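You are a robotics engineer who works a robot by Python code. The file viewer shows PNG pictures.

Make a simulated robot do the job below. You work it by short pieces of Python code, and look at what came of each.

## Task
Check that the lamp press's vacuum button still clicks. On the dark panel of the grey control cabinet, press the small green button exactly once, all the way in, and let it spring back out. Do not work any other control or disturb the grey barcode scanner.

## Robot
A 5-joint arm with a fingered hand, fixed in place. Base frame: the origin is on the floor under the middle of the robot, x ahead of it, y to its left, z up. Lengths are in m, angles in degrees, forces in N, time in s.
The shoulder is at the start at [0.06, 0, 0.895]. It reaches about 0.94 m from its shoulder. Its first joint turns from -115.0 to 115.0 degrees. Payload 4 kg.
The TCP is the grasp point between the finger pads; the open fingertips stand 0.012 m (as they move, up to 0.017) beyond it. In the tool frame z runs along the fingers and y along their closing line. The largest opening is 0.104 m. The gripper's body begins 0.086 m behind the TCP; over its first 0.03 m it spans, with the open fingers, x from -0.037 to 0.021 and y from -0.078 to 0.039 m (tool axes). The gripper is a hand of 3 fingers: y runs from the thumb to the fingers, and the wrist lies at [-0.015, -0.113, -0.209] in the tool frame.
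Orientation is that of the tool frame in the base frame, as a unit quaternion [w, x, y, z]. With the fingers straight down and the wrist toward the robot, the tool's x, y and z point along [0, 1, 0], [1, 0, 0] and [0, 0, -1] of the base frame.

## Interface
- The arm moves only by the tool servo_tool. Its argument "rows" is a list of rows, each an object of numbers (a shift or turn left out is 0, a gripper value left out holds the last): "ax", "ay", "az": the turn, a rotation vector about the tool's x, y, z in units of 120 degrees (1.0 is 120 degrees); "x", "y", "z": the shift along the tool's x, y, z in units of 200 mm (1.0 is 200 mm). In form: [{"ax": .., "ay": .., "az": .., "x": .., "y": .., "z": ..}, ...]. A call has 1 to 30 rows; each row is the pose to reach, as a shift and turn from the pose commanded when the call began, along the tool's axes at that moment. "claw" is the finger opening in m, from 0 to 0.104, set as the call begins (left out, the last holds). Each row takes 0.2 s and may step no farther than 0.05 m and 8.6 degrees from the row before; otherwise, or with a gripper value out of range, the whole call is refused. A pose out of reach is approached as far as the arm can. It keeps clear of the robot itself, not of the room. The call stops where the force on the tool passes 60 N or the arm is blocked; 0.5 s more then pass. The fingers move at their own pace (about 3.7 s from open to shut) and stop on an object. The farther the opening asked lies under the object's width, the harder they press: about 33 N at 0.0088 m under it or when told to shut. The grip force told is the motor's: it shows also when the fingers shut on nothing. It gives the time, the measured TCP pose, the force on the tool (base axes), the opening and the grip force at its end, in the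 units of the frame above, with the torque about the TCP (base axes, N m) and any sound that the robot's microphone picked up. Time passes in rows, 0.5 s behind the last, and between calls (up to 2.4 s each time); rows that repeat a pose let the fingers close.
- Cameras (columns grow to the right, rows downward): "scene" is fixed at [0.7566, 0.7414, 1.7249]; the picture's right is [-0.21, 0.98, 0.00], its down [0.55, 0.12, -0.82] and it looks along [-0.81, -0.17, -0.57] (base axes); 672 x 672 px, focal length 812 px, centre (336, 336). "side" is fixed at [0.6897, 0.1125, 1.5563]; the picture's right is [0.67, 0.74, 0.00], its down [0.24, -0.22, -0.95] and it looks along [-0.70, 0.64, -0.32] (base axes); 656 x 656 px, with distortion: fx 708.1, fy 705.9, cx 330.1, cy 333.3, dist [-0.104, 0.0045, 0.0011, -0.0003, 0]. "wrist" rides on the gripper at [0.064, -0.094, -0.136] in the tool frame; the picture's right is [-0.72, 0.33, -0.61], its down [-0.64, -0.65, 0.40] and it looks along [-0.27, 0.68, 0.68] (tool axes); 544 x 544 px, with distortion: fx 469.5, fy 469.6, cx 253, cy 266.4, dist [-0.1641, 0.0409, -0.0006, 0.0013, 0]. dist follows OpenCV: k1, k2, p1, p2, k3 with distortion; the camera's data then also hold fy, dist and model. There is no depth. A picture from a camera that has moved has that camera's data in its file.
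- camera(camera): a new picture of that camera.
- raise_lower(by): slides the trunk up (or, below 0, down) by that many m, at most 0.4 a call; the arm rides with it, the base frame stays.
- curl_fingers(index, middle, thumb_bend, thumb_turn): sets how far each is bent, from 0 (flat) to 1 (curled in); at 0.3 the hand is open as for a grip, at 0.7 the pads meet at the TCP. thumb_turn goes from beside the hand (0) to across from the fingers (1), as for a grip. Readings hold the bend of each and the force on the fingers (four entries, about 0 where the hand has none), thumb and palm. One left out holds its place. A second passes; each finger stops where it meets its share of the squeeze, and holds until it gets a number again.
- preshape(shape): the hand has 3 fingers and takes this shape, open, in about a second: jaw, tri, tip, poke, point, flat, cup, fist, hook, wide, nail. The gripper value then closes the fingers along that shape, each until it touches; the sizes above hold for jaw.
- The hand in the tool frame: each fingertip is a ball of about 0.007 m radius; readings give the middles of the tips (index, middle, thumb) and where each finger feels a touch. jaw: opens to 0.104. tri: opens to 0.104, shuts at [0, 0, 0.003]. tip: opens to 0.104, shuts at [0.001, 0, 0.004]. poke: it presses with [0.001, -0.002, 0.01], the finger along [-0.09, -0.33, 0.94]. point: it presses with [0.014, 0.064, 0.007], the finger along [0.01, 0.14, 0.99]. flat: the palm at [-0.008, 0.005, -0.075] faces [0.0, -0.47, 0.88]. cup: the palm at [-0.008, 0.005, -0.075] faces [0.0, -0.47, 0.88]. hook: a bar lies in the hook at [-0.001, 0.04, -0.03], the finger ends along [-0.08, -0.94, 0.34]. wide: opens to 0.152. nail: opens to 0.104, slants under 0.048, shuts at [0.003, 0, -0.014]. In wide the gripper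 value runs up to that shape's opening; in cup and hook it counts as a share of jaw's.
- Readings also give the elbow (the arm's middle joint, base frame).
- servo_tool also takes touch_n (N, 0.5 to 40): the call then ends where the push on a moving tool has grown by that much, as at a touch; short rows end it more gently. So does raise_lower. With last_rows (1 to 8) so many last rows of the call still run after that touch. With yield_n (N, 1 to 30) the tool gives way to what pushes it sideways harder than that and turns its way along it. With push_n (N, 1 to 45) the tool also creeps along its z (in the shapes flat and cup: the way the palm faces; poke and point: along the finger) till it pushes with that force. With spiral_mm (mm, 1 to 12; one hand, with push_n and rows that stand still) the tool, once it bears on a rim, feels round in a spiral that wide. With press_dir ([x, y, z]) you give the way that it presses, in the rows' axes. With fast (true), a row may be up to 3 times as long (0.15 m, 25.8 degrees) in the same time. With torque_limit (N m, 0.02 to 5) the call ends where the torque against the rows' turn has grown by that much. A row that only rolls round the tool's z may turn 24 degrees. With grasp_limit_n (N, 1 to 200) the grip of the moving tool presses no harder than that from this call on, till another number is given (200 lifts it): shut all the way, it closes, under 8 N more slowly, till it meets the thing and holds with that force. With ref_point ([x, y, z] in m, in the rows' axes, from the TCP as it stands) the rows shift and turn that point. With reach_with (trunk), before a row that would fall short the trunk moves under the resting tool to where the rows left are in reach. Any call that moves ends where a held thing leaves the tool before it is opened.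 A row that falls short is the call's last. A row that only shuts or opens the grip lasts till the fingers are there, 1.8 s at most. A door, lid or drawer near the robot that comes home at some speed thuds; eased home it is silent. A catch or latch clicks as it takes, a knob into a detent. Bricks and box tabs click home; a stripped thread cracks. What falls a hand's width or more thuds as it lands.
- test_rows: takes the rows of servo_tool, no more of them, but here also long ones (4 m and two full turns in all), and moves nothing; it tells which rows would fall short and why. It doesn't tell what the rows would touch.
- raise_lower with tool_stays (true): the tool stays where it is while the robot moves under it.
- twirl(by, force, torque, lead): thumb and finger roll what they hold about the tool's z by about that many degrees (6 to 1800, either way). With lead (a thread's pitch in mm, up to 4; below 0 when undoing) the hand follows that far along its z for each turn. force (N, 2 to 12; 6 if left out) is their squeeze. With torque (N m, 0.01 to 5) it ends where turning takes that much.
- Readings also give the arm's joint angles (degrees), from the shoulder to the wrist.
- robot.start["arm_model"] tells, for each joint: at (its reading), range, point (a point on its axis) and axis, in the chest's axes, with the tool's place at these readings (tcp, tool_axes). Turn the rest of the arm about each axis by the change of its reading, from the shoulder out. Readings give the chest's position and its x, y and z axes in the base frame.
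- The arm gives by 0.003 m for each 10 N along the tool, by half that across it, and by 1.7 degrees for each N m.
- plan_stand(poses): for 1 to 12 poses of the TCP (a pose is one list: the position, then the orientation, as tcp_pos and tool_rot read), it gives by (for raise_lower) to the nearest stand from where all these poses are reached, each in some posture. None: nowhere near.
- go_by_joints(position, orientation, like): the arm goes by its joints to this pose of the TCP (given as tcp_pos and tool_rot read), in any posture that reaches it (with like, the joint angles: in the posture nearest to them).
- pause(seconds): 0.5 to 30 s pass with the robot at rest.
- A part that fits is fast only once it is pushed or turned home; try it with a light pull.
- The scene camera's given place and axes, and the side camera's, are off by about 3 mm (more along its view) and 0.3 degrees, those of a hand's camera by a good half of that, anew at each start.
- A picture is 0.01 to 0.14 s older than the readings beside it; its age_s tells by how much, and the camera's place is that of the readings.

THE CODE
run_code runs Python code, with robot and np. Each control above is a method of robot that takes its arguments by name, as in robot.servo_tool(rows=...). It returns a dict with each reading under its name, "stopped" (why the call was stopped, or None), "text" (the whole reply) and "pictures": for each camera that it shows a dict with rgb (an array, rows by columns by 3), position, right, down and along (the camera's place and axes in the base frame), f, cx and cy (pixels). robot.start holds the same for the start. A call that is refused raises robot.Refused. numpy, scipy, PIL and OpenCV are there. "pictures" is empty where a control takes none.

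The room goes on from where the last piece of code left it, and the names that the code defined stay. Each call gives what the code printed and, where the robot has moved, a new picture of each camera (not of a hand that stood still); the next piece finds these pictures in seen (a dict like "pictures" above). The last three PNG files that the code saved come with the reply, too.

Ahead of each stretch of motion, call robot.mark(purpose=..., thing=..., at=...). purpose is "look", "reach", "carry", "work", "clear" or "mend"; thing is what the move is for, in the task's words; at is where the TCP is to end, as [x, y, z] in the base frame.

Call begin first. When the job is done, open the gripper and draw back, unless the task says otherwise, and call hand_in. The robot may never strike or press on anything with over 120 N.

Request:
begin()

```text
The code runs in /workdir/runs/start0.
clock: 0.0
tcp_pos: [0.1755, 0.3765, 1.3438]
tool_rot: [0.025, 0.177, 0.953, 0.246]
force: [0.6, -1.1, -0.9]
torque: [-0.04, -0.02, 0.04]
opening: 0.1037
gripper_force: 0.0
shape: jaw
bend: [0.3, 0.3, 0.3, 0.97]
finger forces: [0.0, 0.0, 0.0, 0.1, 0.0, 0.0]
fingertips: [[0.0059, 0.058, 0.0033], [-0.0107, 0.0592, 0.0043], [-0.0003, -0.0593, 0.0015]]
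joint angles: [-70.6, -17.8, 0.0, 71.0, 0.0, 61.2, 2.5]
elbow: [0.0361, -0.0634, 1.228]
trunk travel left (down, up): [-0.408, 0.582]
chest position: [-0.0001, 0.0007, 0.8945]
chest axes: [[1.0, 0.0, 0.0], [0.0, 1.0, -0.0001], [0.0, 0.0001, 1.0]]
at 0 s; pictures: scene, wrist, side
```

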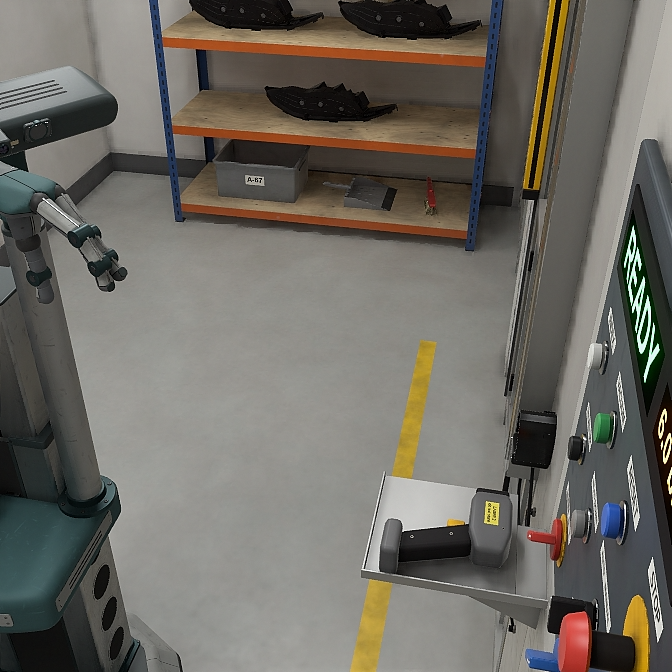

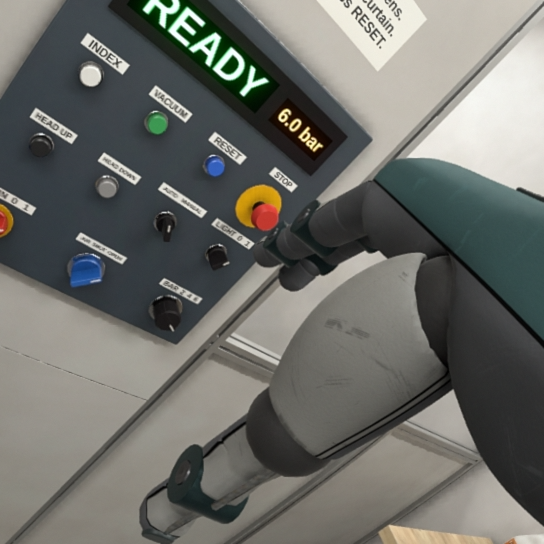

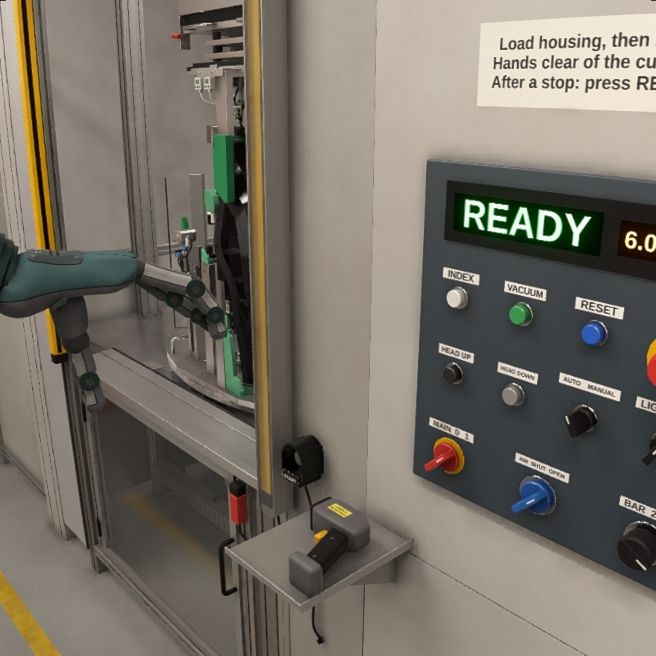

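```python
import cv2, json
from PIL import Image
S=robot.start
for k,v in S.items():
    if k not in('pictures','text'): print(k,v)
P=S['pictures']
for c,p in P.items():
    print(c,{k:(v if k!='rgb' else v.shape) for k,v in p.items()})
def crop(p,x0,y0,x1,y1,s,name):
    im=Image.fromarray(p['rgb'][y0:y1,x0:x1]).resize(((x1-x0)*s,(y1-y0)*s),Image.BICUBIC); im.save(name)
crop(P['scene'],540,320,672,560,5,'a.png')
crop(P['side'],420,255,640,445,5,'b.png')
crop(P['wrist'],15,25,245,225,5,'c.png')
```

```text
stopped None
clock 0.0
tcp_pos [0.1755, 0.3765, 1.3438]
tool_rot [0.025, 0.177, 0.953, 0.246]
force [0.6, -1.1, -0.9]
torque [-0.04, -0.02, 0.04]
opening 0.1037
gripper_force 0.0
shape jaw
bend [0.3, 0.3, 0.3, 0.97]
finger forces [0.0, 0.0, 0.0, 0.1, 0.0, 0.0]
fingertips [[0.0059, 0.058, 0.0033], [-0.0107, 0.0592, 0.0043], [-0.0003, -0.0593, 0.0015]]
joint angles [-70.6, -17.8, 0.0, 71.0, 0.0, 61.2, 2.5]
elbow [0.0361, -0.0634, 1.228]
trunk travel left (down, up) [-0.408, 0.582]
chest position [-0.0001, 0.0007, 0.8945]
chest axes [[1.0, 0.0, 0.0], [0.0, 1.0, -0.0001], [0.0, 0.0001, 1.0]]
arm_model {'at': [-70.58, -17.76, 0.0, 71.0, 0.0, 61.16, 2.46], 'range': [[-112.0, 112.0], [-18.0, 155.0], [0.0, 0.0], [2.0, 147.0], [0.0, 0.0], [-115.0, 115.0], [-172.0, 172.0]], 'point': [[0.06, -0.0001, -0.0999], [0.06, -0.0001, 0.0001], [0.0497, -0.0294, 0.097], [0.0374, -0.0642, 0.3347], [0.0602, 0.0004, 0.4325], [0.1245, 0.1826, 0.5768], [0.1457, 0.2428, 0.5479]], 'axis': [[0.0, 0.0001, -1.0], [-0.9431, 0.3325, 0.0001], [0.0, 0.0, 0.0], [-0.9431, 0.3325, 0.0001], [0.0, 0.0, 0.0], [-0.9431, 0.3325, 0.0001], [0.3028, 0.8589, -0.4131]], 'slides': [False, False, False, False, False, False, False], 'tcp': [0.1753, 0.3768, 0.4481], 'tool_axes': [[-0.9363, 0.3489, 0.0392], [0.3242, 0.8163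, 0.478], [0.1348, 0.4603, -0.8775]]}
scene {'position': array([0.7566, 0.7414, 1.7249]), 'right': array([-0.2051,  0.9787,  0.    ]), 'down': array([ 0.5543,  0.1162, -0.8242]), 'along': array([-0.8066, -0.1691, -0.5664]), 'f': 811.8, 'cx': 336.0, 'cy': 336.0, 'age_s': 0.023, 'rgb': (672, 672, 3)}
wrist {'position': array([0.0668, 0.2594, 1.4195]), 'right': array([ 0.6962, -0.2682,  0.6659]), 'down': array([ 0.4431, -0.5692, -0.6926]), 'along': array([ 0.5647,  0.7772, -0.2774]), 'f': 469.5, 'cx': 253.0, 'cy': 266.4, 'fy': 469.6, 'dist': array([-0.1641,  0.0409, -0.0006,  0.0013,  0.    ]), 'model': 'radial', 'age_s': 0.029, 'rgb': (544, 544, 3)}
side {'position': array([0.6897, 0.1125, 1.5563]), 'right': array([0.6731, 0.7395, 0.    ]), 'down': array([ 0.2363, -0.2151, -0.9476]), 'along': array([-0.7007,  0.6378, -0.3196]), 'f': 708.1, 'cx': 330.1, 'cy': 333.3, 'fy': 705.9, 'dist': array([-0.104 ,  0.0045,  0.0011, -0.0003,  0.    ]), 'model': 'radial', 'age_s': 0.05, 'rgb': (656, 656, 3)}
at 0 s; pictures: a.png, b.png, c.png
```

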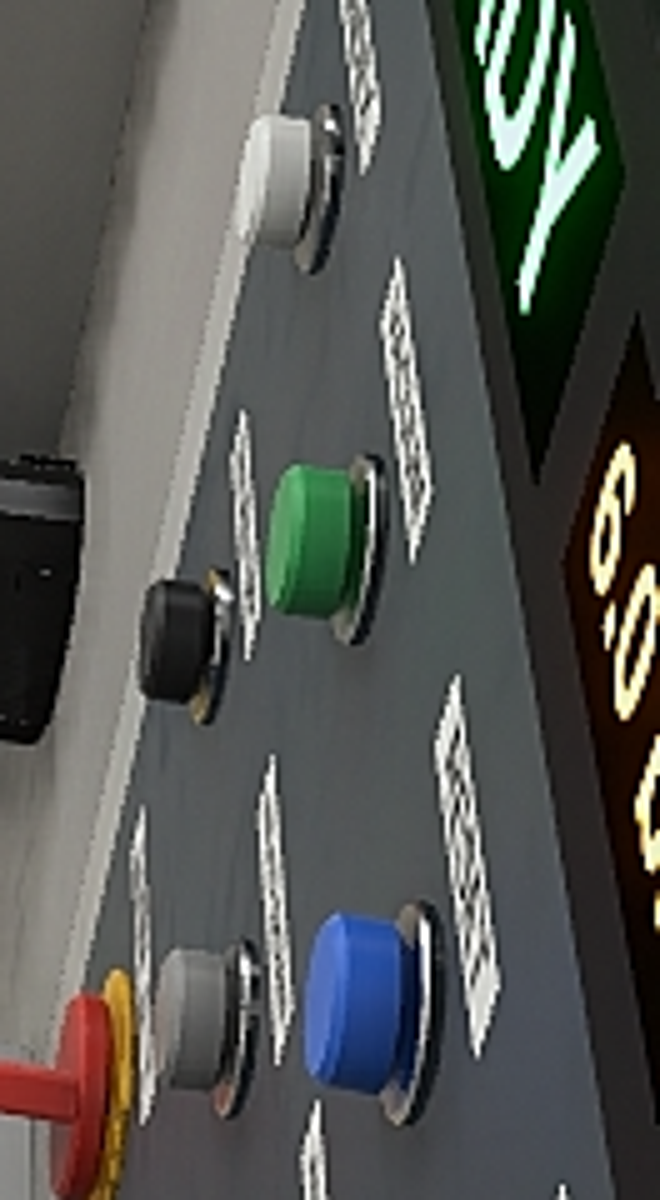

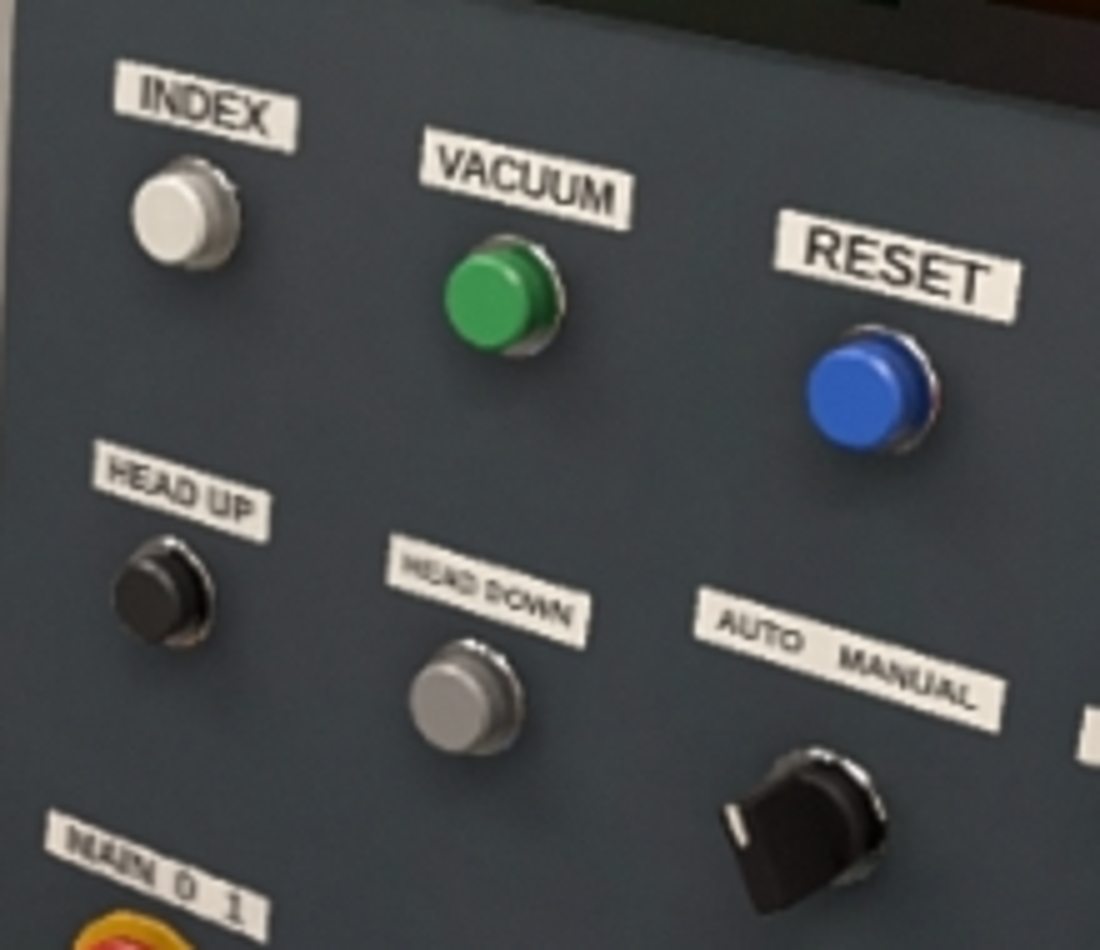

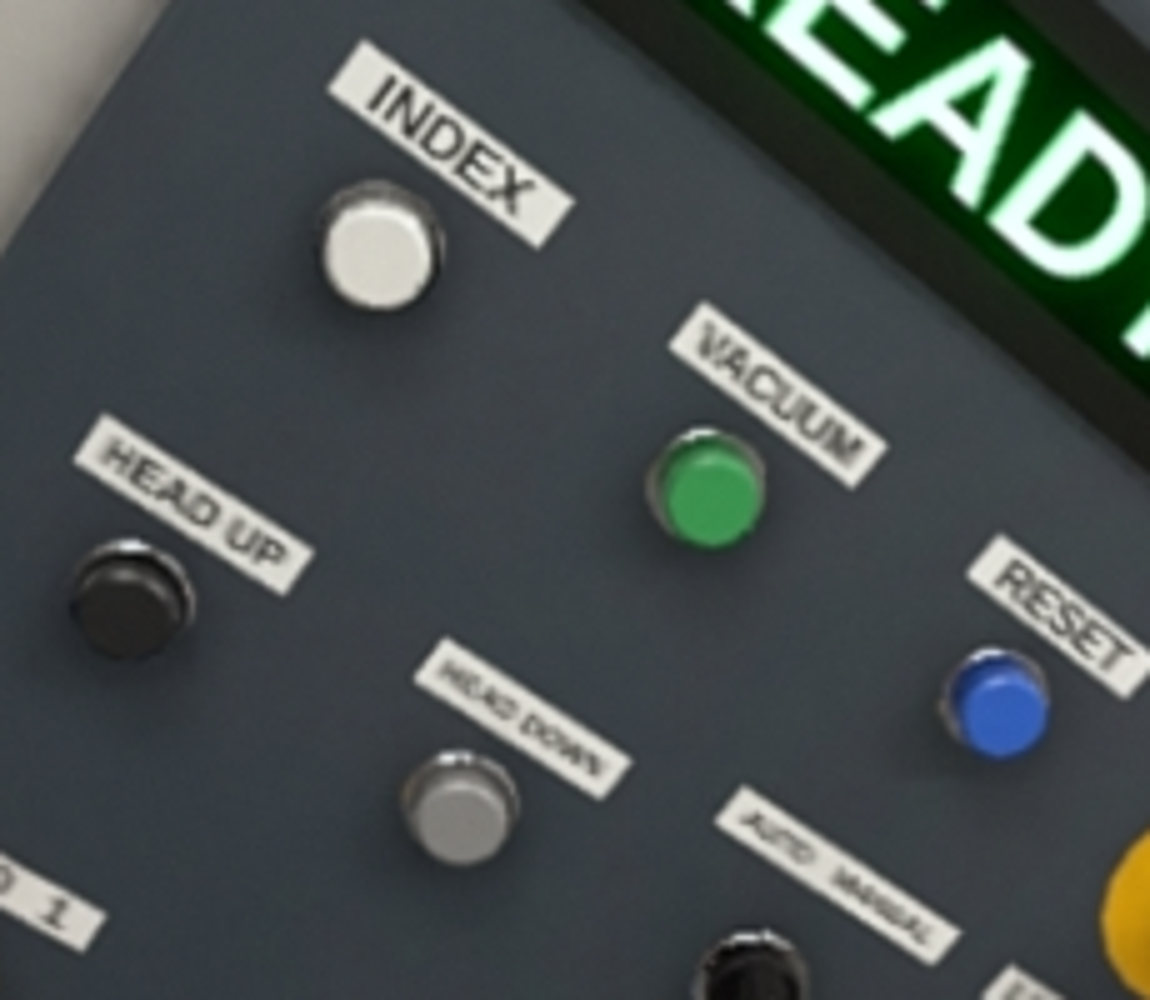

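```python
from scipy.spatial.transform import Rotation as Rot
from scipy.optimize import least_squares
np.set_printoptions(precision=4,suppress=True)
def KD(p):
    K=np.array([[p['f'],0,p['cx']],[0,p.get('fy',p['f']),p['cy']],[0,0,1.]])
    return K,np.array(p.get('dist',np.zeros(5)),float)
def Rc(p):
    M=np.array([p['right'],p['down'],p['along']]); u,s,vt=np.linalg.svd(M); return u@vt
def ray(p,uv):
    K,D=KD(p)
    n=cv2.undistortPointsIter(np.array([[uv]],float),K,D,None,None,(3,100,1e-10))[0,0] if hasattr(cv2,'undistortPointsIter') else cv2.undistortPoints(np.array([[uv]],float),K,D)[0,0]
    d=Rc(p).T@np.array([n[0],n[1],1]); return np.array(p['position']),d/np.linalg.norm(d)
def proj(p,X):
    K,D=KD(p); X=np.atleast_2d(X).astype(float)
    Xc=(X-p['position'])@Rc(p).T
    return cv2.projectPoints(Xc,np.zeros(3),np.zeros(3),K,D)[0][:,0]
def tri(obs):
    A=np.zeros((3,3));b=np.zeros(3)
    rs=[ray(p,uv) for p,uv in obs]
    for o,d in rs:
        M=np.eye(3)-np.outer(d,d);A+=M;b+=M@o
    X=np.linalg.solve(A,b)
    return X,[round(1000*np.linalg.norm(np.cross(X-o,d)),1) for o,d in rs]
sc=lambda u,v:(P['scene'],(540+u/5,320+v/5))
sd=lambda u,v:(P['side'],(420+u/5,255+v/5))
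wr=lambda u,v:(P['wrist'],(15+u/5,25+v/5))
pts={
'green':[sc(286,540),sd(484,300),wr(712,499)],
'white':[sc(256,181),sd(168,218),wr(378,258)],
'blue':[sc(326,1000),sd(853,398),wr(1003,714)],
'black':[sc(155,640),sd(146,600),wr(126,612)],
'grey':[sc(172,1018),sd(447,708),wr(461,822)],
'vacTL':[sc(398,256),sd(427,127),wr(704,300)],
'vacTR':[sc(434,492),sd(635,175),wr(888,447)],
'vacBR':[sc(414,565),sd(630,232),wr(854,490)],
'vacBL':[sc(380,325),sd(419,183),wr(668,344)],
'resTL':[sc(457,673),sd(779,209),wr(1000,533)],
'resBL':[sc(435,745),sd(773,268),wr(965,574)],
'resBR':[sc(478,1060),sd(1015,324),wr(1127,699)],
'hdTL':[sc(272,754),sd(392,533),wr(445,637)],
'hdTR':[sc(293,1010),sd(592,595),wr(633,761)],
'hdBR':[sc(277,1068),sd(585,650),wr(603,800)],
'huTL':[sc(242,408),sd(97,439),wr(104,413)],
'huBR':[sc(248,662),sd(268,544),wr(284,596)],
'idxBR':[sc(364,178),sd(296,154),wr(540,249)],
}
X={}
for k,o in pts.items():
    X[k],e=tri(o); print(k,X[k],e, tri(o[:2])[0], tri([o[0],o[2]])[0], tri(o[1:])[0])
L=np.array([X[k] for k in list(pts)[5:]]); c=L.mean(0); u,s,vt=np.linalg.svd(L-c); n=vt[2]; print(c,n,s)
for k in list(pts)[:5]: print(k,(X[k]-c)@n)
```

```text
green [0.2314 0.844  1.3   ] [np.float64(2.3), np.float64(1.3), np.float64(2.0)] [0.2308 0.8442 1.2985] [0.2324 0.8447 1.3002] [0.2307 0.8426 1.3012]
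white [0.1319 0.844  1.2997] [np.float64(2.1), np.float64(1.1), np.float64(1.5)] [0.1314 0.8442 1.2986] [0.1325 0.8446 1.2997] [0.1315 0.8428 1.3009]
blue [0.3314 0.8441 1.3001] [np.float64(1.9), np.float64(1.4), np.float64(2.2)] [0.3308 0.8445 1.2983] [0.3325 0.8448 1.3007] [0.3306 0.843  1.301 ]
black [0.1319 0.8443 1.19  ] [np.float64(2.5), np.float64(1.2), np.float64(2.2)] [0.1317 0.8441 1.1887] [0.1325 0.8449 1.1901] [0.1312 0.8435 1.1914]
grey [0.2316 0.844  1.19  ] [np.float64(2.0), np.float64(1.7), np.float64(1.8)] [0.2305 0.8444 1.188 ] [0.2327 0.8448 1.1903] [0.2311 0.8419 1.1915]
vacTL [0.2019 0.8566 1.3366] [np.float64(2.2), np.float64(0.8), np.float64(2.1)] [0.2019 0.8566 1.3354] [0.2025 0.857  1.3368] [0.2013 0.8561 1.3376]
vacTR [0.2622 0.8568 1.3365] [np.float64(1.4), np.float64(1.2), np.float64(1.6)] [0.2612 0.8574 1.3351] [0.263  0.8574 1.337 ] [0.2618 0.8553 1.3373]
vacBR [0.2624 0.8567 1.3223] [np.float64(1.3), np.float64(1.2), np.float64(1.5)] [0.2614 0.8573 1.3208] [0.2632 0.8573 1.3228] [0.262  0.8551 1.3231]
vacBL [0.2014 0.8563 1.3222] [np.float64(2.1), np.float64(1.2), np.float64(2.3)] [0.2007 0.8567 1.3205] [0.2022 0.857  1.3227] [0.2009 0.855  1.3233]
resTL [0.3013 0.8567 1.3366] [np.float64(1.9), np.float64(1.6), np.float64(2.2)] [0.3001 0.8575 1.3345] [0.3025 0.8575 1.3373] [0.3007 0.8548 1.3375]
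resBL [0.3012 0.8566 1.3222] [np.float64(1.5), np.float64(1.5), np.float64(2.0)] [0.3002 0.8573 1.3203] [0.3022 0.8573 1.323 ] [0.3007 0.855  1.3231]
resBR [0.362  0.8567 1.3228] [np.float64(1.1), np.float64(1.6), np.float64(1.7)] [0.3607 0.8577 1.3209] [0.3632 0.8573 1.3237] [0.3615 0.8547 1.3235]
hdTL [0.2018 0.8561 1.2269] [np.float64(1.7), np.float64(1.1), np.float64(1.7)] [0.2012 0.8563 1.2255] [0.2025 0.8567 1.2272] [0.2013 0.8551 1.2279]
hdTR [0.2624 0.8563 1.227 ] [np.float64(1.7), np.float64(1.3), np.float64(1.5)] [0.2617 0.8566 1.2256] [0.2633 0.8569 1.2273] [0.2618 0.8549 1.2281]
hdBR [0.2624 0.856  1.2128] [np.float64(1.4), np.float64(1.6), np.float64(1.8)] [0.2611 0.8567 1.2107] [0.2634 0.8568 1.2134] [0.2619 0.8541 1.2139]
huTL [0.1023 0.8558 1.2266] [np.float64(2.6), np.float64(1.0), np.float64(2.1)] [0.1026 0.8555 1.2256] [0.1028 0.8563 1.2264] [0.1016 0.8553 1.2278]
huBR [0.1624 0.8562 1.2126] [np.float64(1.3), np.float64(1.0), np.float64(1.4)] [0.1618 0.8565 1.2113] [0.163  0.8567 1.2129] [0.1622 0.8552 1.2135]
idxBR [0.1624 0.8564 1.3224] [np.float64(0.9), np.float64(1.0), np.float64(1.6)] [0.1616 0.8568 1.3211] [0.1628 0.8567 1.323 ] [0.1622 0.8555 1.323 ]
[0.2343 0.8564 1.2867] [ 0.0015 -1.      0.0038] [0.2641 0.1587 0.0004]
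green 0.012462879371607026
white 0.01224457107184102
blue 0.01245765405390793
black 0.011568549195635816
grey 0.012079791165251973
at 0 s; pictures: none, as the robot has not moved
```

```python
AM=S['arm_model']; q0=np.array(AM['at']); CH=np.array(S['chest position'])
def fk(q,ch=None,full=False):
    ch=CH if ch is None else ch
    R=np.eye(3);t=np.zeros(3);js=[]
    for i in range(7):
        a=np.array(AM['axis'][i]);p=np.array(AM['point'][i]); js.append(R@p+t+ch)
        if np.linalg.norm(a)<.5: continue
        Ri=Rot.from_rotvec(a/np.linalg.norm(a)*np.radians(q[i]-q0[i])).as_matrix()
        t=R@(p-Ri@p)+t;R=R@Ri
    T=Rot.from_matrix(np.array(AM['tool_axes']).T).as_matrix()
    out=(R@np.array(AM['tcp'])+t+ch,R@T)
    return out+(np.array(js),) if full else out
def q2R(q): return Rot.from_quat([q[1],q[2],q[3],q[0]]).as_matrix()
def R2q(R): x=Rot.from_matrix(R).as_quat(); return [x[3],x[0],x[1],x[2]]
print(fk(q0),q2R(S['tool_rot']))
idx=[0,1,3,5,6]
def full(x): q=np.zeros(7);q[idx]=x;return q
TIP=np.array([0.014,0.064,0.007]); FD=np.array([0.01,0.14,0.99]);FD/=np.linalg.norm(FD)
def ik(pt,d,x0,tip=None):
    tip=TIP if tip is None else tip
    def f(x):
        p,R=fk(full(x)); return np.r_[(p+R@tip-pt)*10,R@FD-d]
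    r=least_squares(f,x0); return r.x,np.abs(r.fun).max()
B=X['green'].copy(); N=np.array([0,1.,0])
for dy in(-0.08,-0.035,0,0.015):
    x,e=ik(B+N*dy,N,np.array([-78,55,25,-20,20.])); p,R,js=fk(full(x),full=True); print(dy,x,e,p,np.round(R2q(R),3),'elbow',js[3],'wrist',js[5],np.linalg.norm(js[5]-js[1]))
print('scanner head',tri([(P['scene'],(492,513)),(P['side'],(341,511))]))
print('shelf corners',tri([(P['scene'],(362,572)),(P['side'],(302,606))]),tri([(P['scene'],(385,473)),(P['side'],(225,549))]))
print('estop',tri([(P['scene'],(570,645)),(P['wrist'],(265,217))]))
```

```text
(array([0.1752, 0.3775, 1.3426]), array([[-0.9363,  0.3242,  0.1348],
       [ 0.3489,  0.8163,  0.4603],
       [ 0.0392,  0.478 , -0.8775]])) [[-0.9361  0.3248  0.1346]
 [ 0.3494  0.8164  0.4597]
 [ 0.0394  0.4774 -0.8778]]
-0.08 [-75.8902  26.4959  73.3983 -35.4418  29.0507] 3.41346573229373e-08 [0.2165 0.748  1.2379] [-0.167  0.151  0.736  0.638] elbow [0.1049 0.1798 1.1817] wrist [0.1917 0.5248 1.1575] 0.6010868515245289
-0.035 [-76.6034  35.7802  58.876  -30.5661  27.408 ] 3.1385449794640863e-10 [0.2182 0.793  1.2375] [-0.157  0.143  0.739  0.64 ] elbow [0.1129 0.2231 1.1481] wrist [0.1955 0.5698 1.1565] 0.6410919895549135
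0 [-77.1118  45.0443  43.2437 -24.441   26.2496] 4.542477505253828e-11 [0.2193 0.828  1.2373] [-0.15   0.137  0.74   0.641] elbow [0.1193 0.2604 1.108 ] wrist [0.1982 0.6048 1.1559] 0.6726562954999149
0.015 [-77.3185  50.6425  33.2764 -20.1673  25.7816] 2.5536905923218e-10 [0.2198 0.843  1.2372] [-0.147  0.134  0.741  0.642] elbow [0.1227 0.2797 1.081 ] wrist [0.1993 0.6198 1.1556] 0.6862876241433884
scanner head (array([-0.0271,  0.7892,  0.9194]), [np.float64(0.6), np.float64(0.6)])
shelf corners (array([0.063 , 0.6309, 0.8711]), [np.float64(2.2), np.float64(2.2)]) (array([-0.1294,  0.6309,  0.8657]), [np.float64(1.8), np.float64(1.8)])
estop (array([0.4313, 0.8205, 1.2912]), [np.float64(2.5), np.float64(2.5)])
at 0 s; pictures: none, as the robot has not moved
```

```python
def pitch(x): return x[1]+x[2]+x[3]
def ik2(pt,pi,ro,x0,tip=None):
    tip=TIP if tip is None else tip
    def f(x):
        p,R=fk(full(x)); return np.r_[(p+R@tip-pt)*1000,pitch(x)-pi,x[4]-ro]
    return least_squares(f,x0).x
def row(p0,R0,p,R):
    d=R0.T@(p-p0)/0.2; a=np.degrees(Rot.from_matrix(R0.T@R).as_rotvec())/120
    return dict(x=float(d[0]),y=float(d[1]),z=float(d[2]),ax=float(a[0]),ay=float(a[1]),az=float(a[2]))
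xs=q0[idx]; ps,Rs=fk(q0); t0=ps+Rs@TIP
t3=B-N*0.03; xe,_=ik(t3,N,np.array([-77,36,58,-30,27.]))
t1=t0+(t3-t0)/3; t2=t3-N*0.12
p0=np.array(S['tcp_pos']);R0=q2R(S['tool_rot'])
rows=[];x=xs.copy();n_=16;pp,Rp=p0,R0
for i in range(1,n_+1):
    u=i/n_; s=3*u*u-2*u**3
    t=(1-s)**3*t0+3*s*(1-s)**2*t1+3*s*s*(1-s)*t2+s**3*t3
    x=ik2(t,pitch(xs)+(pitch(xe)-pitch(xs))*s,xs[4]+(xe[4]-xs[4])*s,x)
    p,R=fk(full(x)); rows.append(row(p0,R0,p,R))
    print(i,x.round(1),p,round(np.linalg.norm(p-pp),3),round(np.degrees(Rot.from_matrix(Rp.T@R).magnitude()),1)); pp,Rp=p,R
p_pre,R_pre=p,R
xd,_=ik(B+N*0.015,N,xe)
print(robot.test_rows(rows=rows+[row(p0,R0,*fk(full(xd)))])['text'])
```

```text
1 [-70.7 -17.8  71.8  59.8   2.7] [0.1757 0.382  1.3412] 0.006 0.7
2 [-71.  -17.7  73.8  56.1   3.5] [0.1773 0.3948 1.3371] 0.013 1.8
3 [-71.5 -17.4  76.8  50.3   4.7] [0.1798 0.4148 1.3307] 0.021 2.7
4 [-72.  -16.5  80.2  42.8   6.3] [0.1832 0.441  1.322 ] 0.028 3.6
5 [-72.5 -14.9  83.6  33.9   8.2] [0.1875 0.4724 1.3116] 0.033 4.2
6 [-73.  -12.2  86.5  24.2  10.3] [0.1924 0.5078 1.3   ] 0.038 4.7
7 [-73.5  -8.5  88.3  14.1  12.5] [0.1977 0.546  1.2878] 0.04 5.1
8 [-74.   -3.6  88.7   4.1  14.8] [0.203  0.5858 1.2758] 0.042 5.2
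9 [-74.5   2.2  87.5  -5.2  17.2] [0.2079 0.6256 1.2649] 0.042 5.3
10 [-74.9   8.6  84.5 -13.2  19.4] [0.212  0.6643 1.2556] 0.04 5.1
11 [-75.3  15.2  80.1 -19.6  21.5] [0.2151 0.7003 1.2483] 0.037 4.8
12 [-75.7  21.6  74.6 -24.3  23.4] [0.2171 0.7324 1.2432] 0.033 4.3
13 [-76.1  27.4  68.6 -27.4  24.9] [0.2181 0.7594 1.24  ] 0.027 3.7
14 [-76.4  32.3  62.9 -29.   26.2] [0.2184 0.7801 1.2383] 0.021 2.8
15 [-76.6  35.7  58.6 -29.7  27. ] [0.2184 0.7933 1.2376] 0.013 1.8
16 [-76.7  36.9  57.  -29.9  27.2] [0.2183 0.798  1.2375] 0.005 0.6
every row is in reach
fingertips at the last pose, as now bent (base frame): [[0.236, 0.855, 1.291], [0.252, 0.856, 1.285], [0.196, 0.837, 1.182]]
at 0 s; pictures: scene, wrist, side
```

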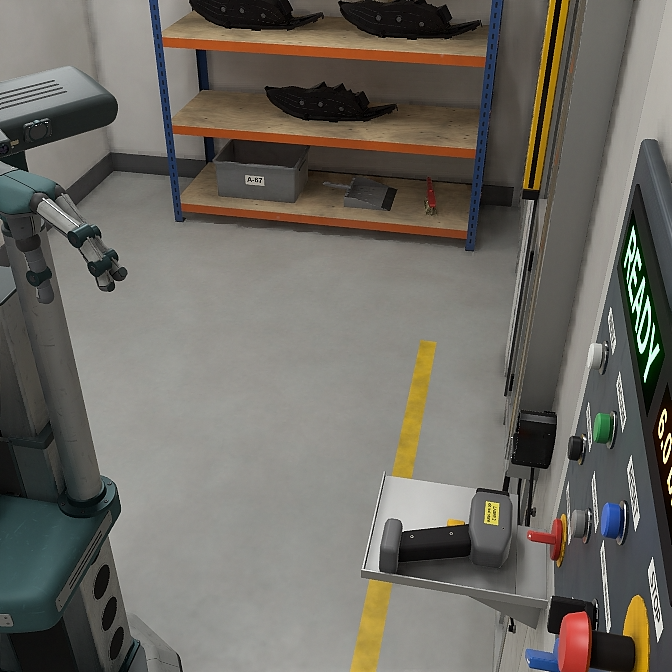

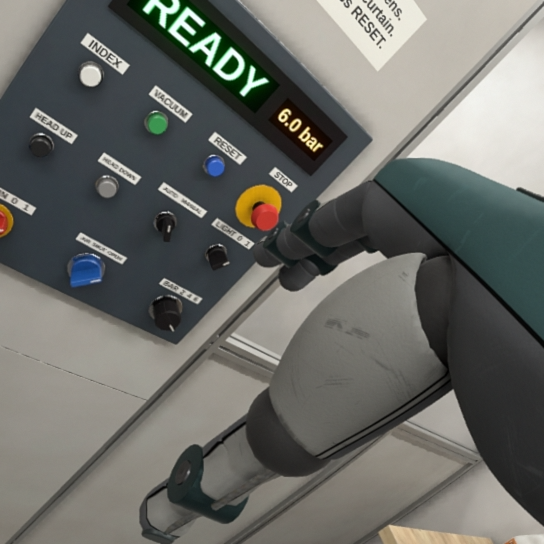

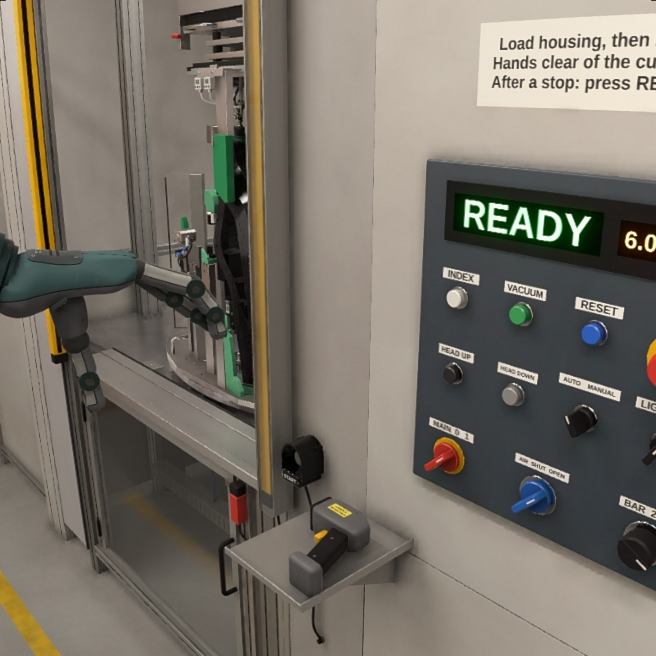

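```python
robot.mark(purpose="reach",thing="small green button",at=[float(v) for v in p_pre])
r=robot.preshape(shape='point'); print(r['text'])
r=robot.servo_tool(rows=rows); print(r['text'])
print(p_pre,R2q(R_pre))
p=np.array(r['tcp_pos']);R=q2R(r['tool_rot'])
print('tips',[p+R@np.array(t) for t in r['fingertips']],'press pt',p+R@TIP,R@FD)
```

```text
clock: 1.6
tcp_pos: [0.1755, 0.3765, 1.3438]
tool_rot: [0.025, 0.177, 0.952, 0.247]
force: [0.3, -0.2, 0.3]
torque: [-0.02, 0.01, 0.01]
opening: 0.0
gripper_force: 0.1
shape: point
bend: [0.28, 0.98, 1.0, 0.61]
finger forces: [0.0, 0.0, 0.0, 0.1, 0.1, 0.0]
fingertips: [[0.0143, 0.0643, -0.0008], [-0.009, -0.0076, -0.0557], [0.0178, 0.0327, -0.0263]]
joint angles: [-70.6, -17.8, 0.0, 71.0, 0.0, 61.2, 2.5]
elbow: [0.0361, -0.0634, 1.228]
trunk travel left (down, up): [-0.408, 0.582]
chest position: [-0.0001, 0.0007, 0.8944]
chest axes: [[1.0, 0.0, 0.0], [0.0, 1.0, -0.0001], [0.0, 0.0001, 1.0]]
clock: 5.3
tcp_pos: [0.2162, 0.7997, 1.2351]
tool_rot: [-0.156, 0.142, 0.74, 0.638]
force: [0.2, 0.5, 0.8]
torque: [-0.02, 0.02, -0.02]
opening: 0.0
gripper_force: 0.1
shape: point
bend: [0.29, 1.0, 0.99, 0.87]
finger forces: [0.1, 0.0, 0.0, 0.0, 0.0, 0.0]
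fingertips: [[0.0136, 0.0628, -0.0004], [-0.0085, -0.0072, -0.058], [0.0181, 0.0312, -0.0266]]
joint angles: [-76.8, 37.2, 0.0, 56.7, 0.0, -29.5, 27.2]
elbow: [0.1131, 0.2293, 1.1447]
joints allow a turn about the tool's z of: [0.0, 0.0]
trunk travel left (down, up): [-0.408, 0.582]
chest position: [-0.0001, 0.0009, 0.8945]
chest axes: [[1.0, 0.0, 0.0], [0.0, 1.0, -0.0003], [0.0, 0.0003, 1.0]]
[0.2183 0.798  1.2375] [np.float64(-0.15574531789466642), np.float64(0.14174520459922293), np.float64(0.7387492107082222), np.float64(0.6402353447014563)]
tips [array([0.2296, 0.8086, 1.2973]), array([0.2239, 0.7412, 1.233 ]), array([0.2138, 0.7781, 1.2743])] press pt [0.2293 0.8161 1.2976] [-0.001   1.     -0.0049]
at 5 s; pictures: scene, wrist, side
```

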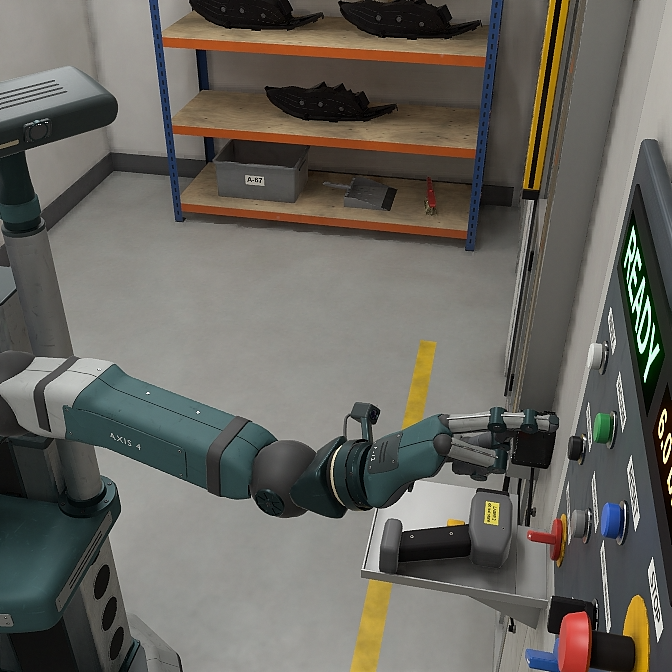

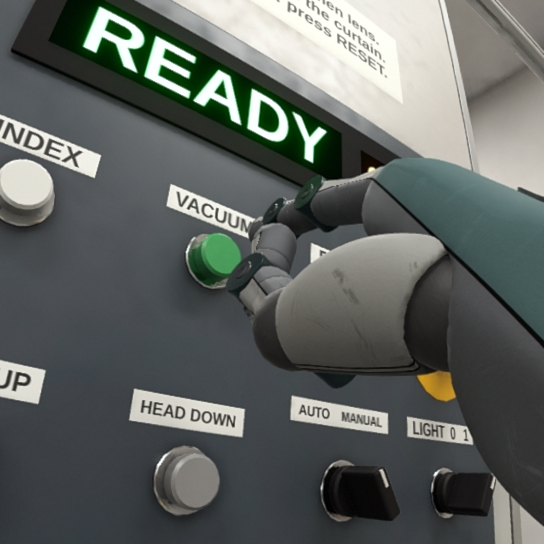

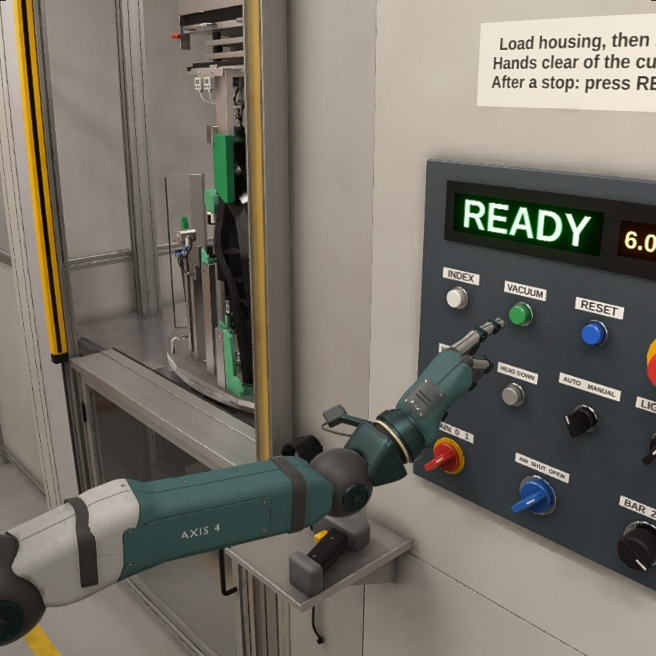

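```python
P1=dict(seen)
tipc=p+R@np.array(r['fingertips'][0])
def ov(pic,x0,y0,x1,y1,s,name,Xs):
    im=np.array(Image.fromarray(pic['rgb'][y0:y1,x0:x1]).resize(((x1-x0)*s,(y1-y0)*s),Image.BICUBIC))
    for Xp in Xs:
        u,v=proj(pic,Xp)[0]; cv2.drawMarker(im,(int((u-x0)*s),int((v-y0)*s)),(255,0,0),cv2.MARKER_CROSS,14,1); print(name,(u-x0)*s,(v-y0)*s)
    Image.fromarray(im).save(name)
ov(P1['scene'],490,385,630,475,8,'a.png',[tipc,B])
ov(P1['side'],455,280,555,380,10,'b.png',[tipc,B])
ov(P1['wrist'],160,170,330,320,6,'c.png',[tipc,B,X['vacTL'],X['vacBL']])
```

```text
a.png 489.23739255316923 281.6007438048109
a.png 857.485535067497 320.35153728781097
b.png 449.6930764474371 425.3441577156775
b.png 629.0113020876561 349.7986779748726
c.png 611.5802773297141 397.8945117159297
c.png 391.5381091427133 520.7591698698112
c.png 87.31676795860858 101.31246503059077
c.png 57.76665543043123 233.85784129879607
at 5 s; pictures: a.png, b.png, c.png
```

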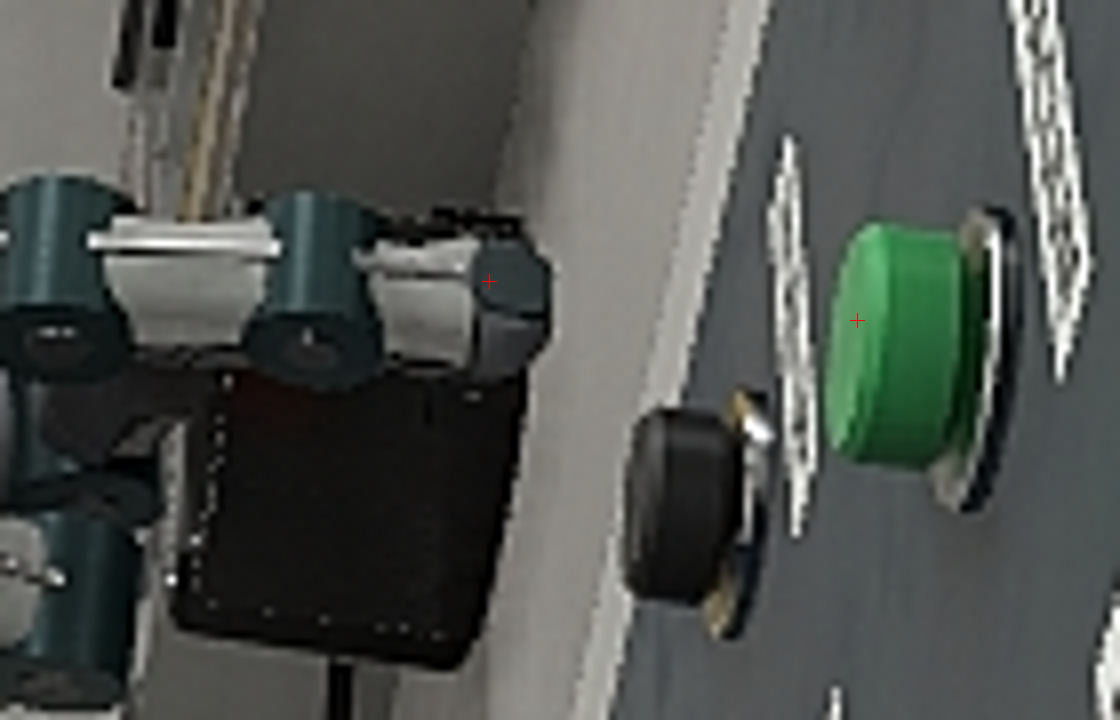

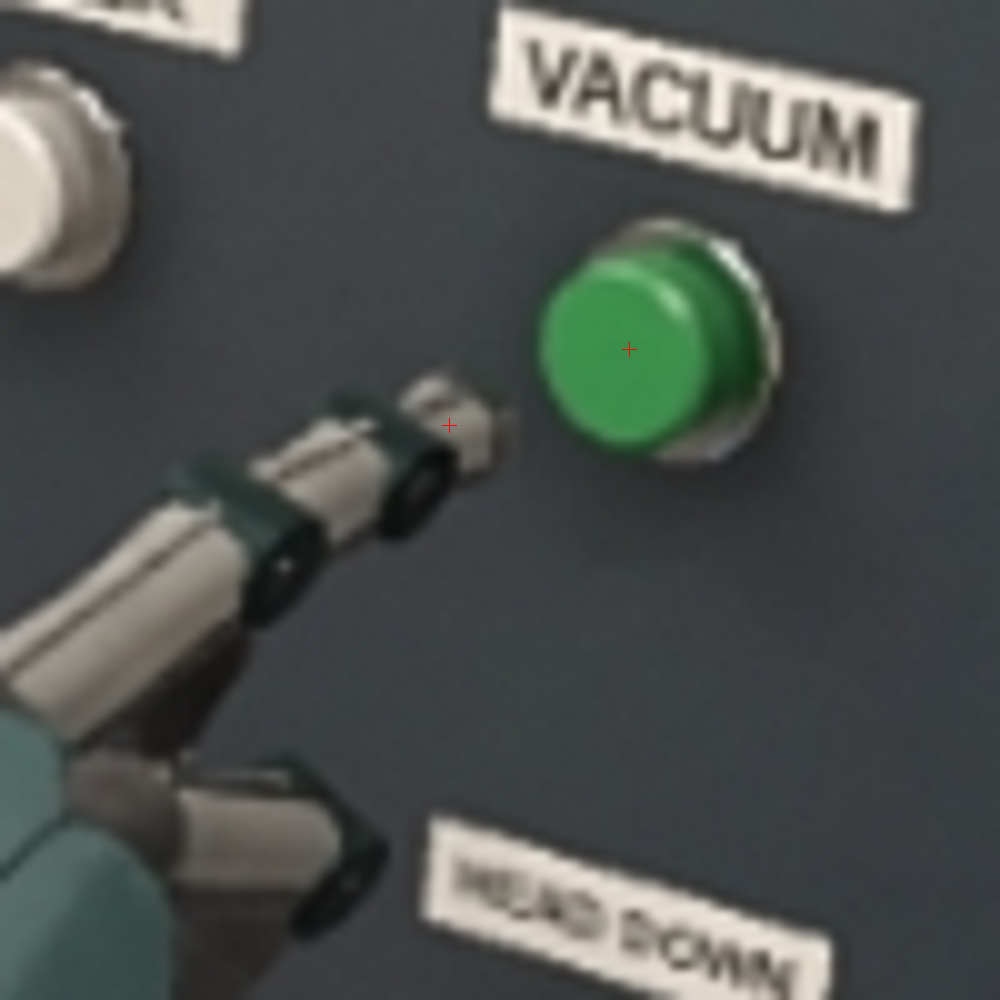

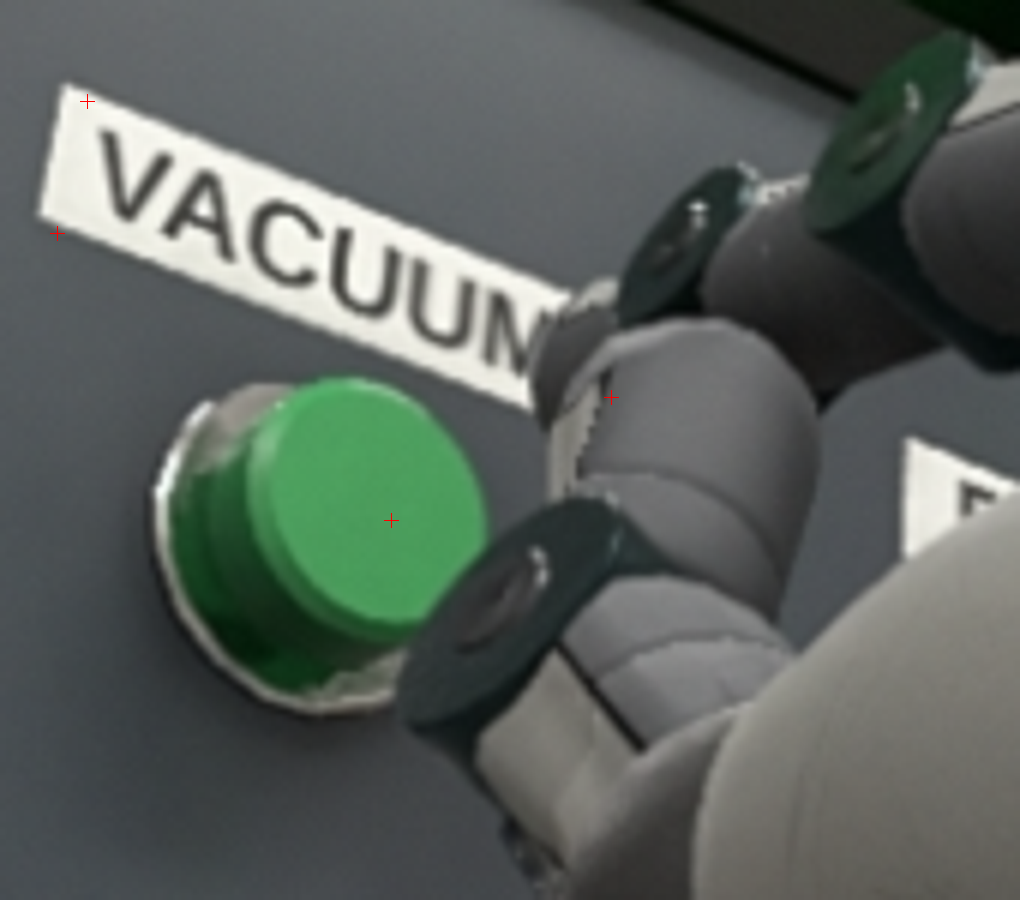

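```python
tc=np.array(r['fingertips'][0]); xn=np.array(r['joint angles'])[idx]
pm,Rm=fk(full(xn)); tm=pm+Rm@tc; dm=Rm@FD
lat=(B-tipc)*np.array([1,0,1]); gap=B[1]-tipc[1]-0.007
print(lat,gap)
def pose_at(d,w=1.0):
    x,e=ik(tm+lat*w+N*d,dm,xn,tip=tc); return fk(full(x))
ds=[0.005,0.012,0.019,0.024,gap-0.001,gap+0.0015,gap+0.004,gap+0.006,gap+0.0075,gap+0.009]
ws=[.25,.6,.9]+[1]*7
rows=[row(pm,Rm,*pose_at(d,w)) for d,w in zip(ds,ws)]
pc,Rcmd=pose_at(ds[-1]); dcur=ds[-1]
robot.mark(purpose="work",thing="small green button",at=[float(v) for v in p+(pc-pm)])
r2=robot.servo_tool(rows=rows); print(r2['text'])
def rep(r):
    p=np.array(r['tcp_pos']);R=q2R(r['tool_rot']);t=p+R@np.array(r['fingertips'][0]); print('tip front rel. cap (mm)',1000*(t+N*0.007-B))
rep(r2)
pic=robot.camera(camera='scene')['pictures']['scene']
ov(pic,490,385,630,475,8,'a.png',[B])
```

```text
[0.0018 0.     0.0027] 0.028431069400717275
clock: 7.6
tcp_pos: [0.2217, 0.8337, 1.2408]
tool_rot: [-0.149, 0.135, 0.737, 0.645]
force: [-1.0, -8.2, -2.7]
torque: [0.46, -0.03, -0.11]
opening: 0.0958
gripper_force: 0.0
shape: point
bend: [0.3, 1.0, 0.99, 0.87]
finger forces: [7.9, 0.0, 0.0, 0.1, 0.1, 0.0]
fingertips: [[0.0135, 0.0619, 0.0002], [-0.0085, -0.0072, -0.058], [0.0181, 0.0312, -0.0266]]
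touch: [[0.015, 0.067, 0.0051], -, -]
joint angles: [-77.1, 47.9, 0.0, 38.2, 0.0, -22.7, 26.2]
elbow: [0.1191, 0.2705, 1.095]
joints allow a turn about the tool's z of: [0.0, 0.0]
trunk travel left (down, up): [-0.408, 0.582]
chest position: [0.0001, -0.0006, 0.8953]
chest axes: [[1.0, -0.0002, 0.0], [0.0002, 1.0, 0.0007], [0.0, -0.0007, 1.0]]
heard: click, thud
tip front rel. cap (mm) [2.1152 5.1261 2.4664]
a.png 857.485535067497 320.35153728781097
at 8 s; pictures: scene, wrist, side, a.png
```

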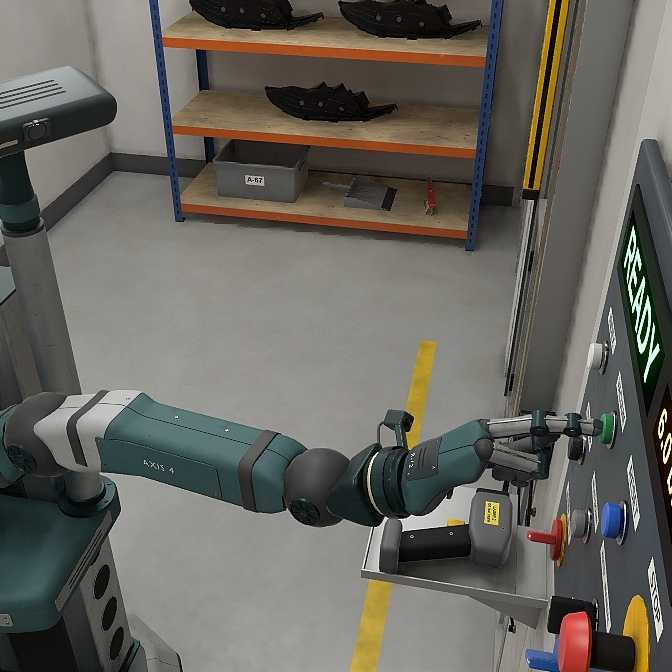

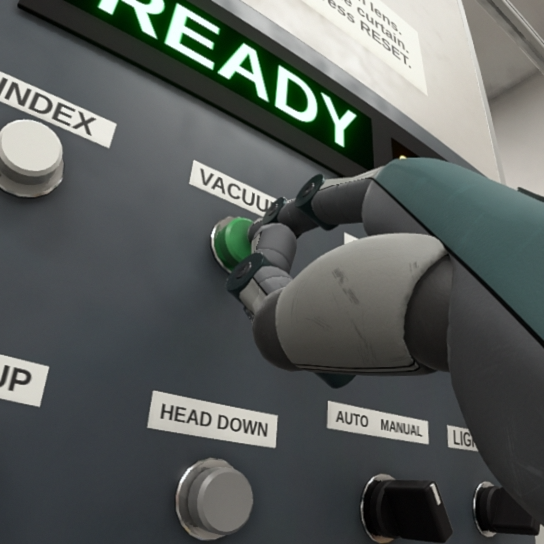

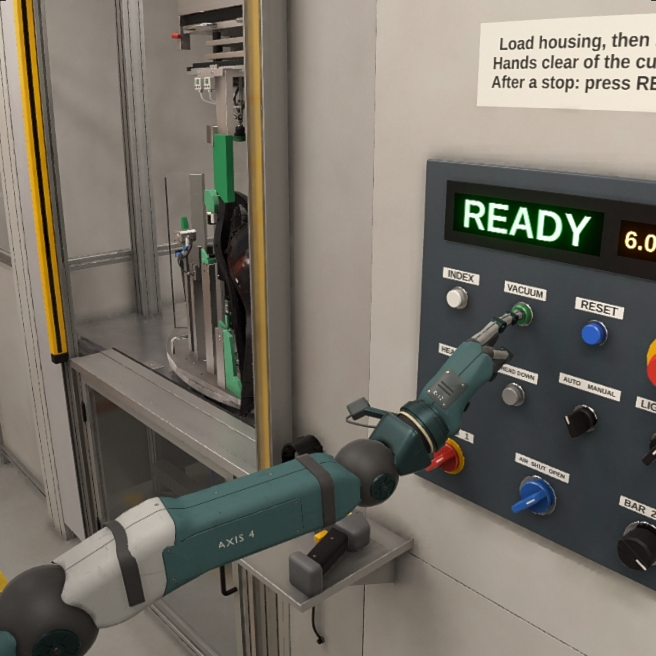

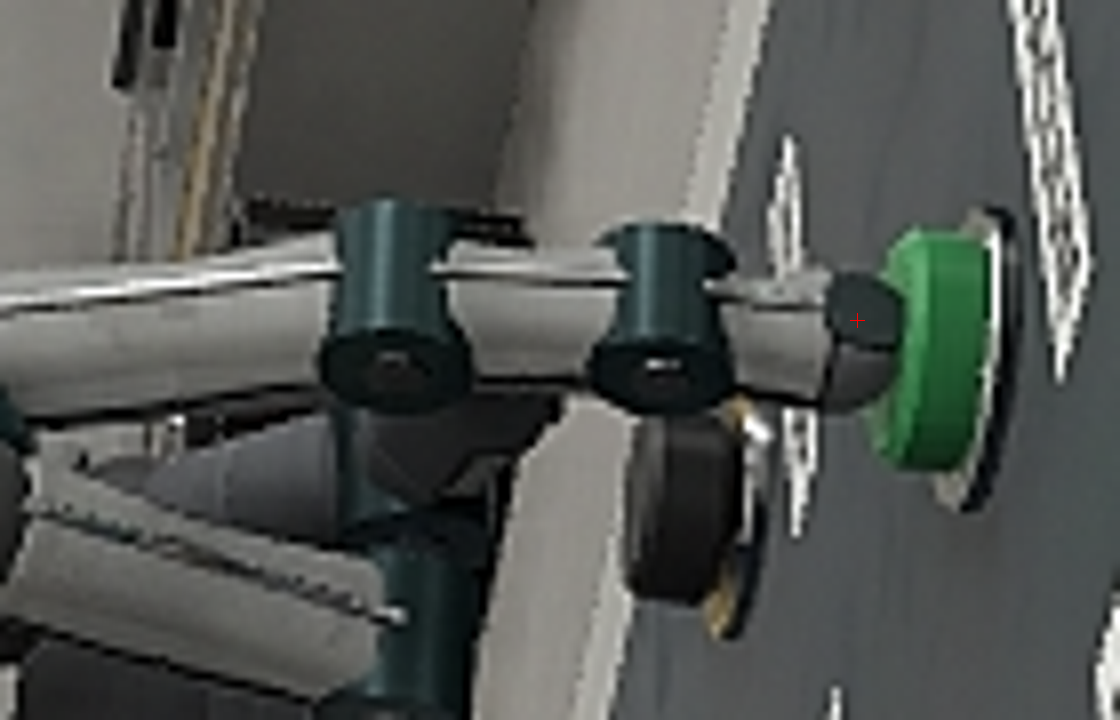

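```python
P2=dict(seen)
def strip(pics,x0,y0,x1,y1,s,name):
    Image.fromarray(np.hstack([np.array(Image.fromarray(q['rgb'][y0:y1,x0:x1]).resize(((x1-x0)*s,(y1-y0)*s),Image.BICUBIC)) for q in pics])).save(name)
strip([P['side'],P1['side'],P2['side']],140,0,290,450,3,'a.png')
strip([P1['scene'],P2['scene']],585,403,627,455,16,'b.png')
strip([P1['wrist'],P2['wrist']],175,205,275,300,7,'c.png')
print(proj(P2['scene'],[B,B+N*0.004]))
```

```text
[[597.1857 425.0439]
 [602.3767 425.7209]]
at 8 s; pictures: a.png, b.png, c.png
```

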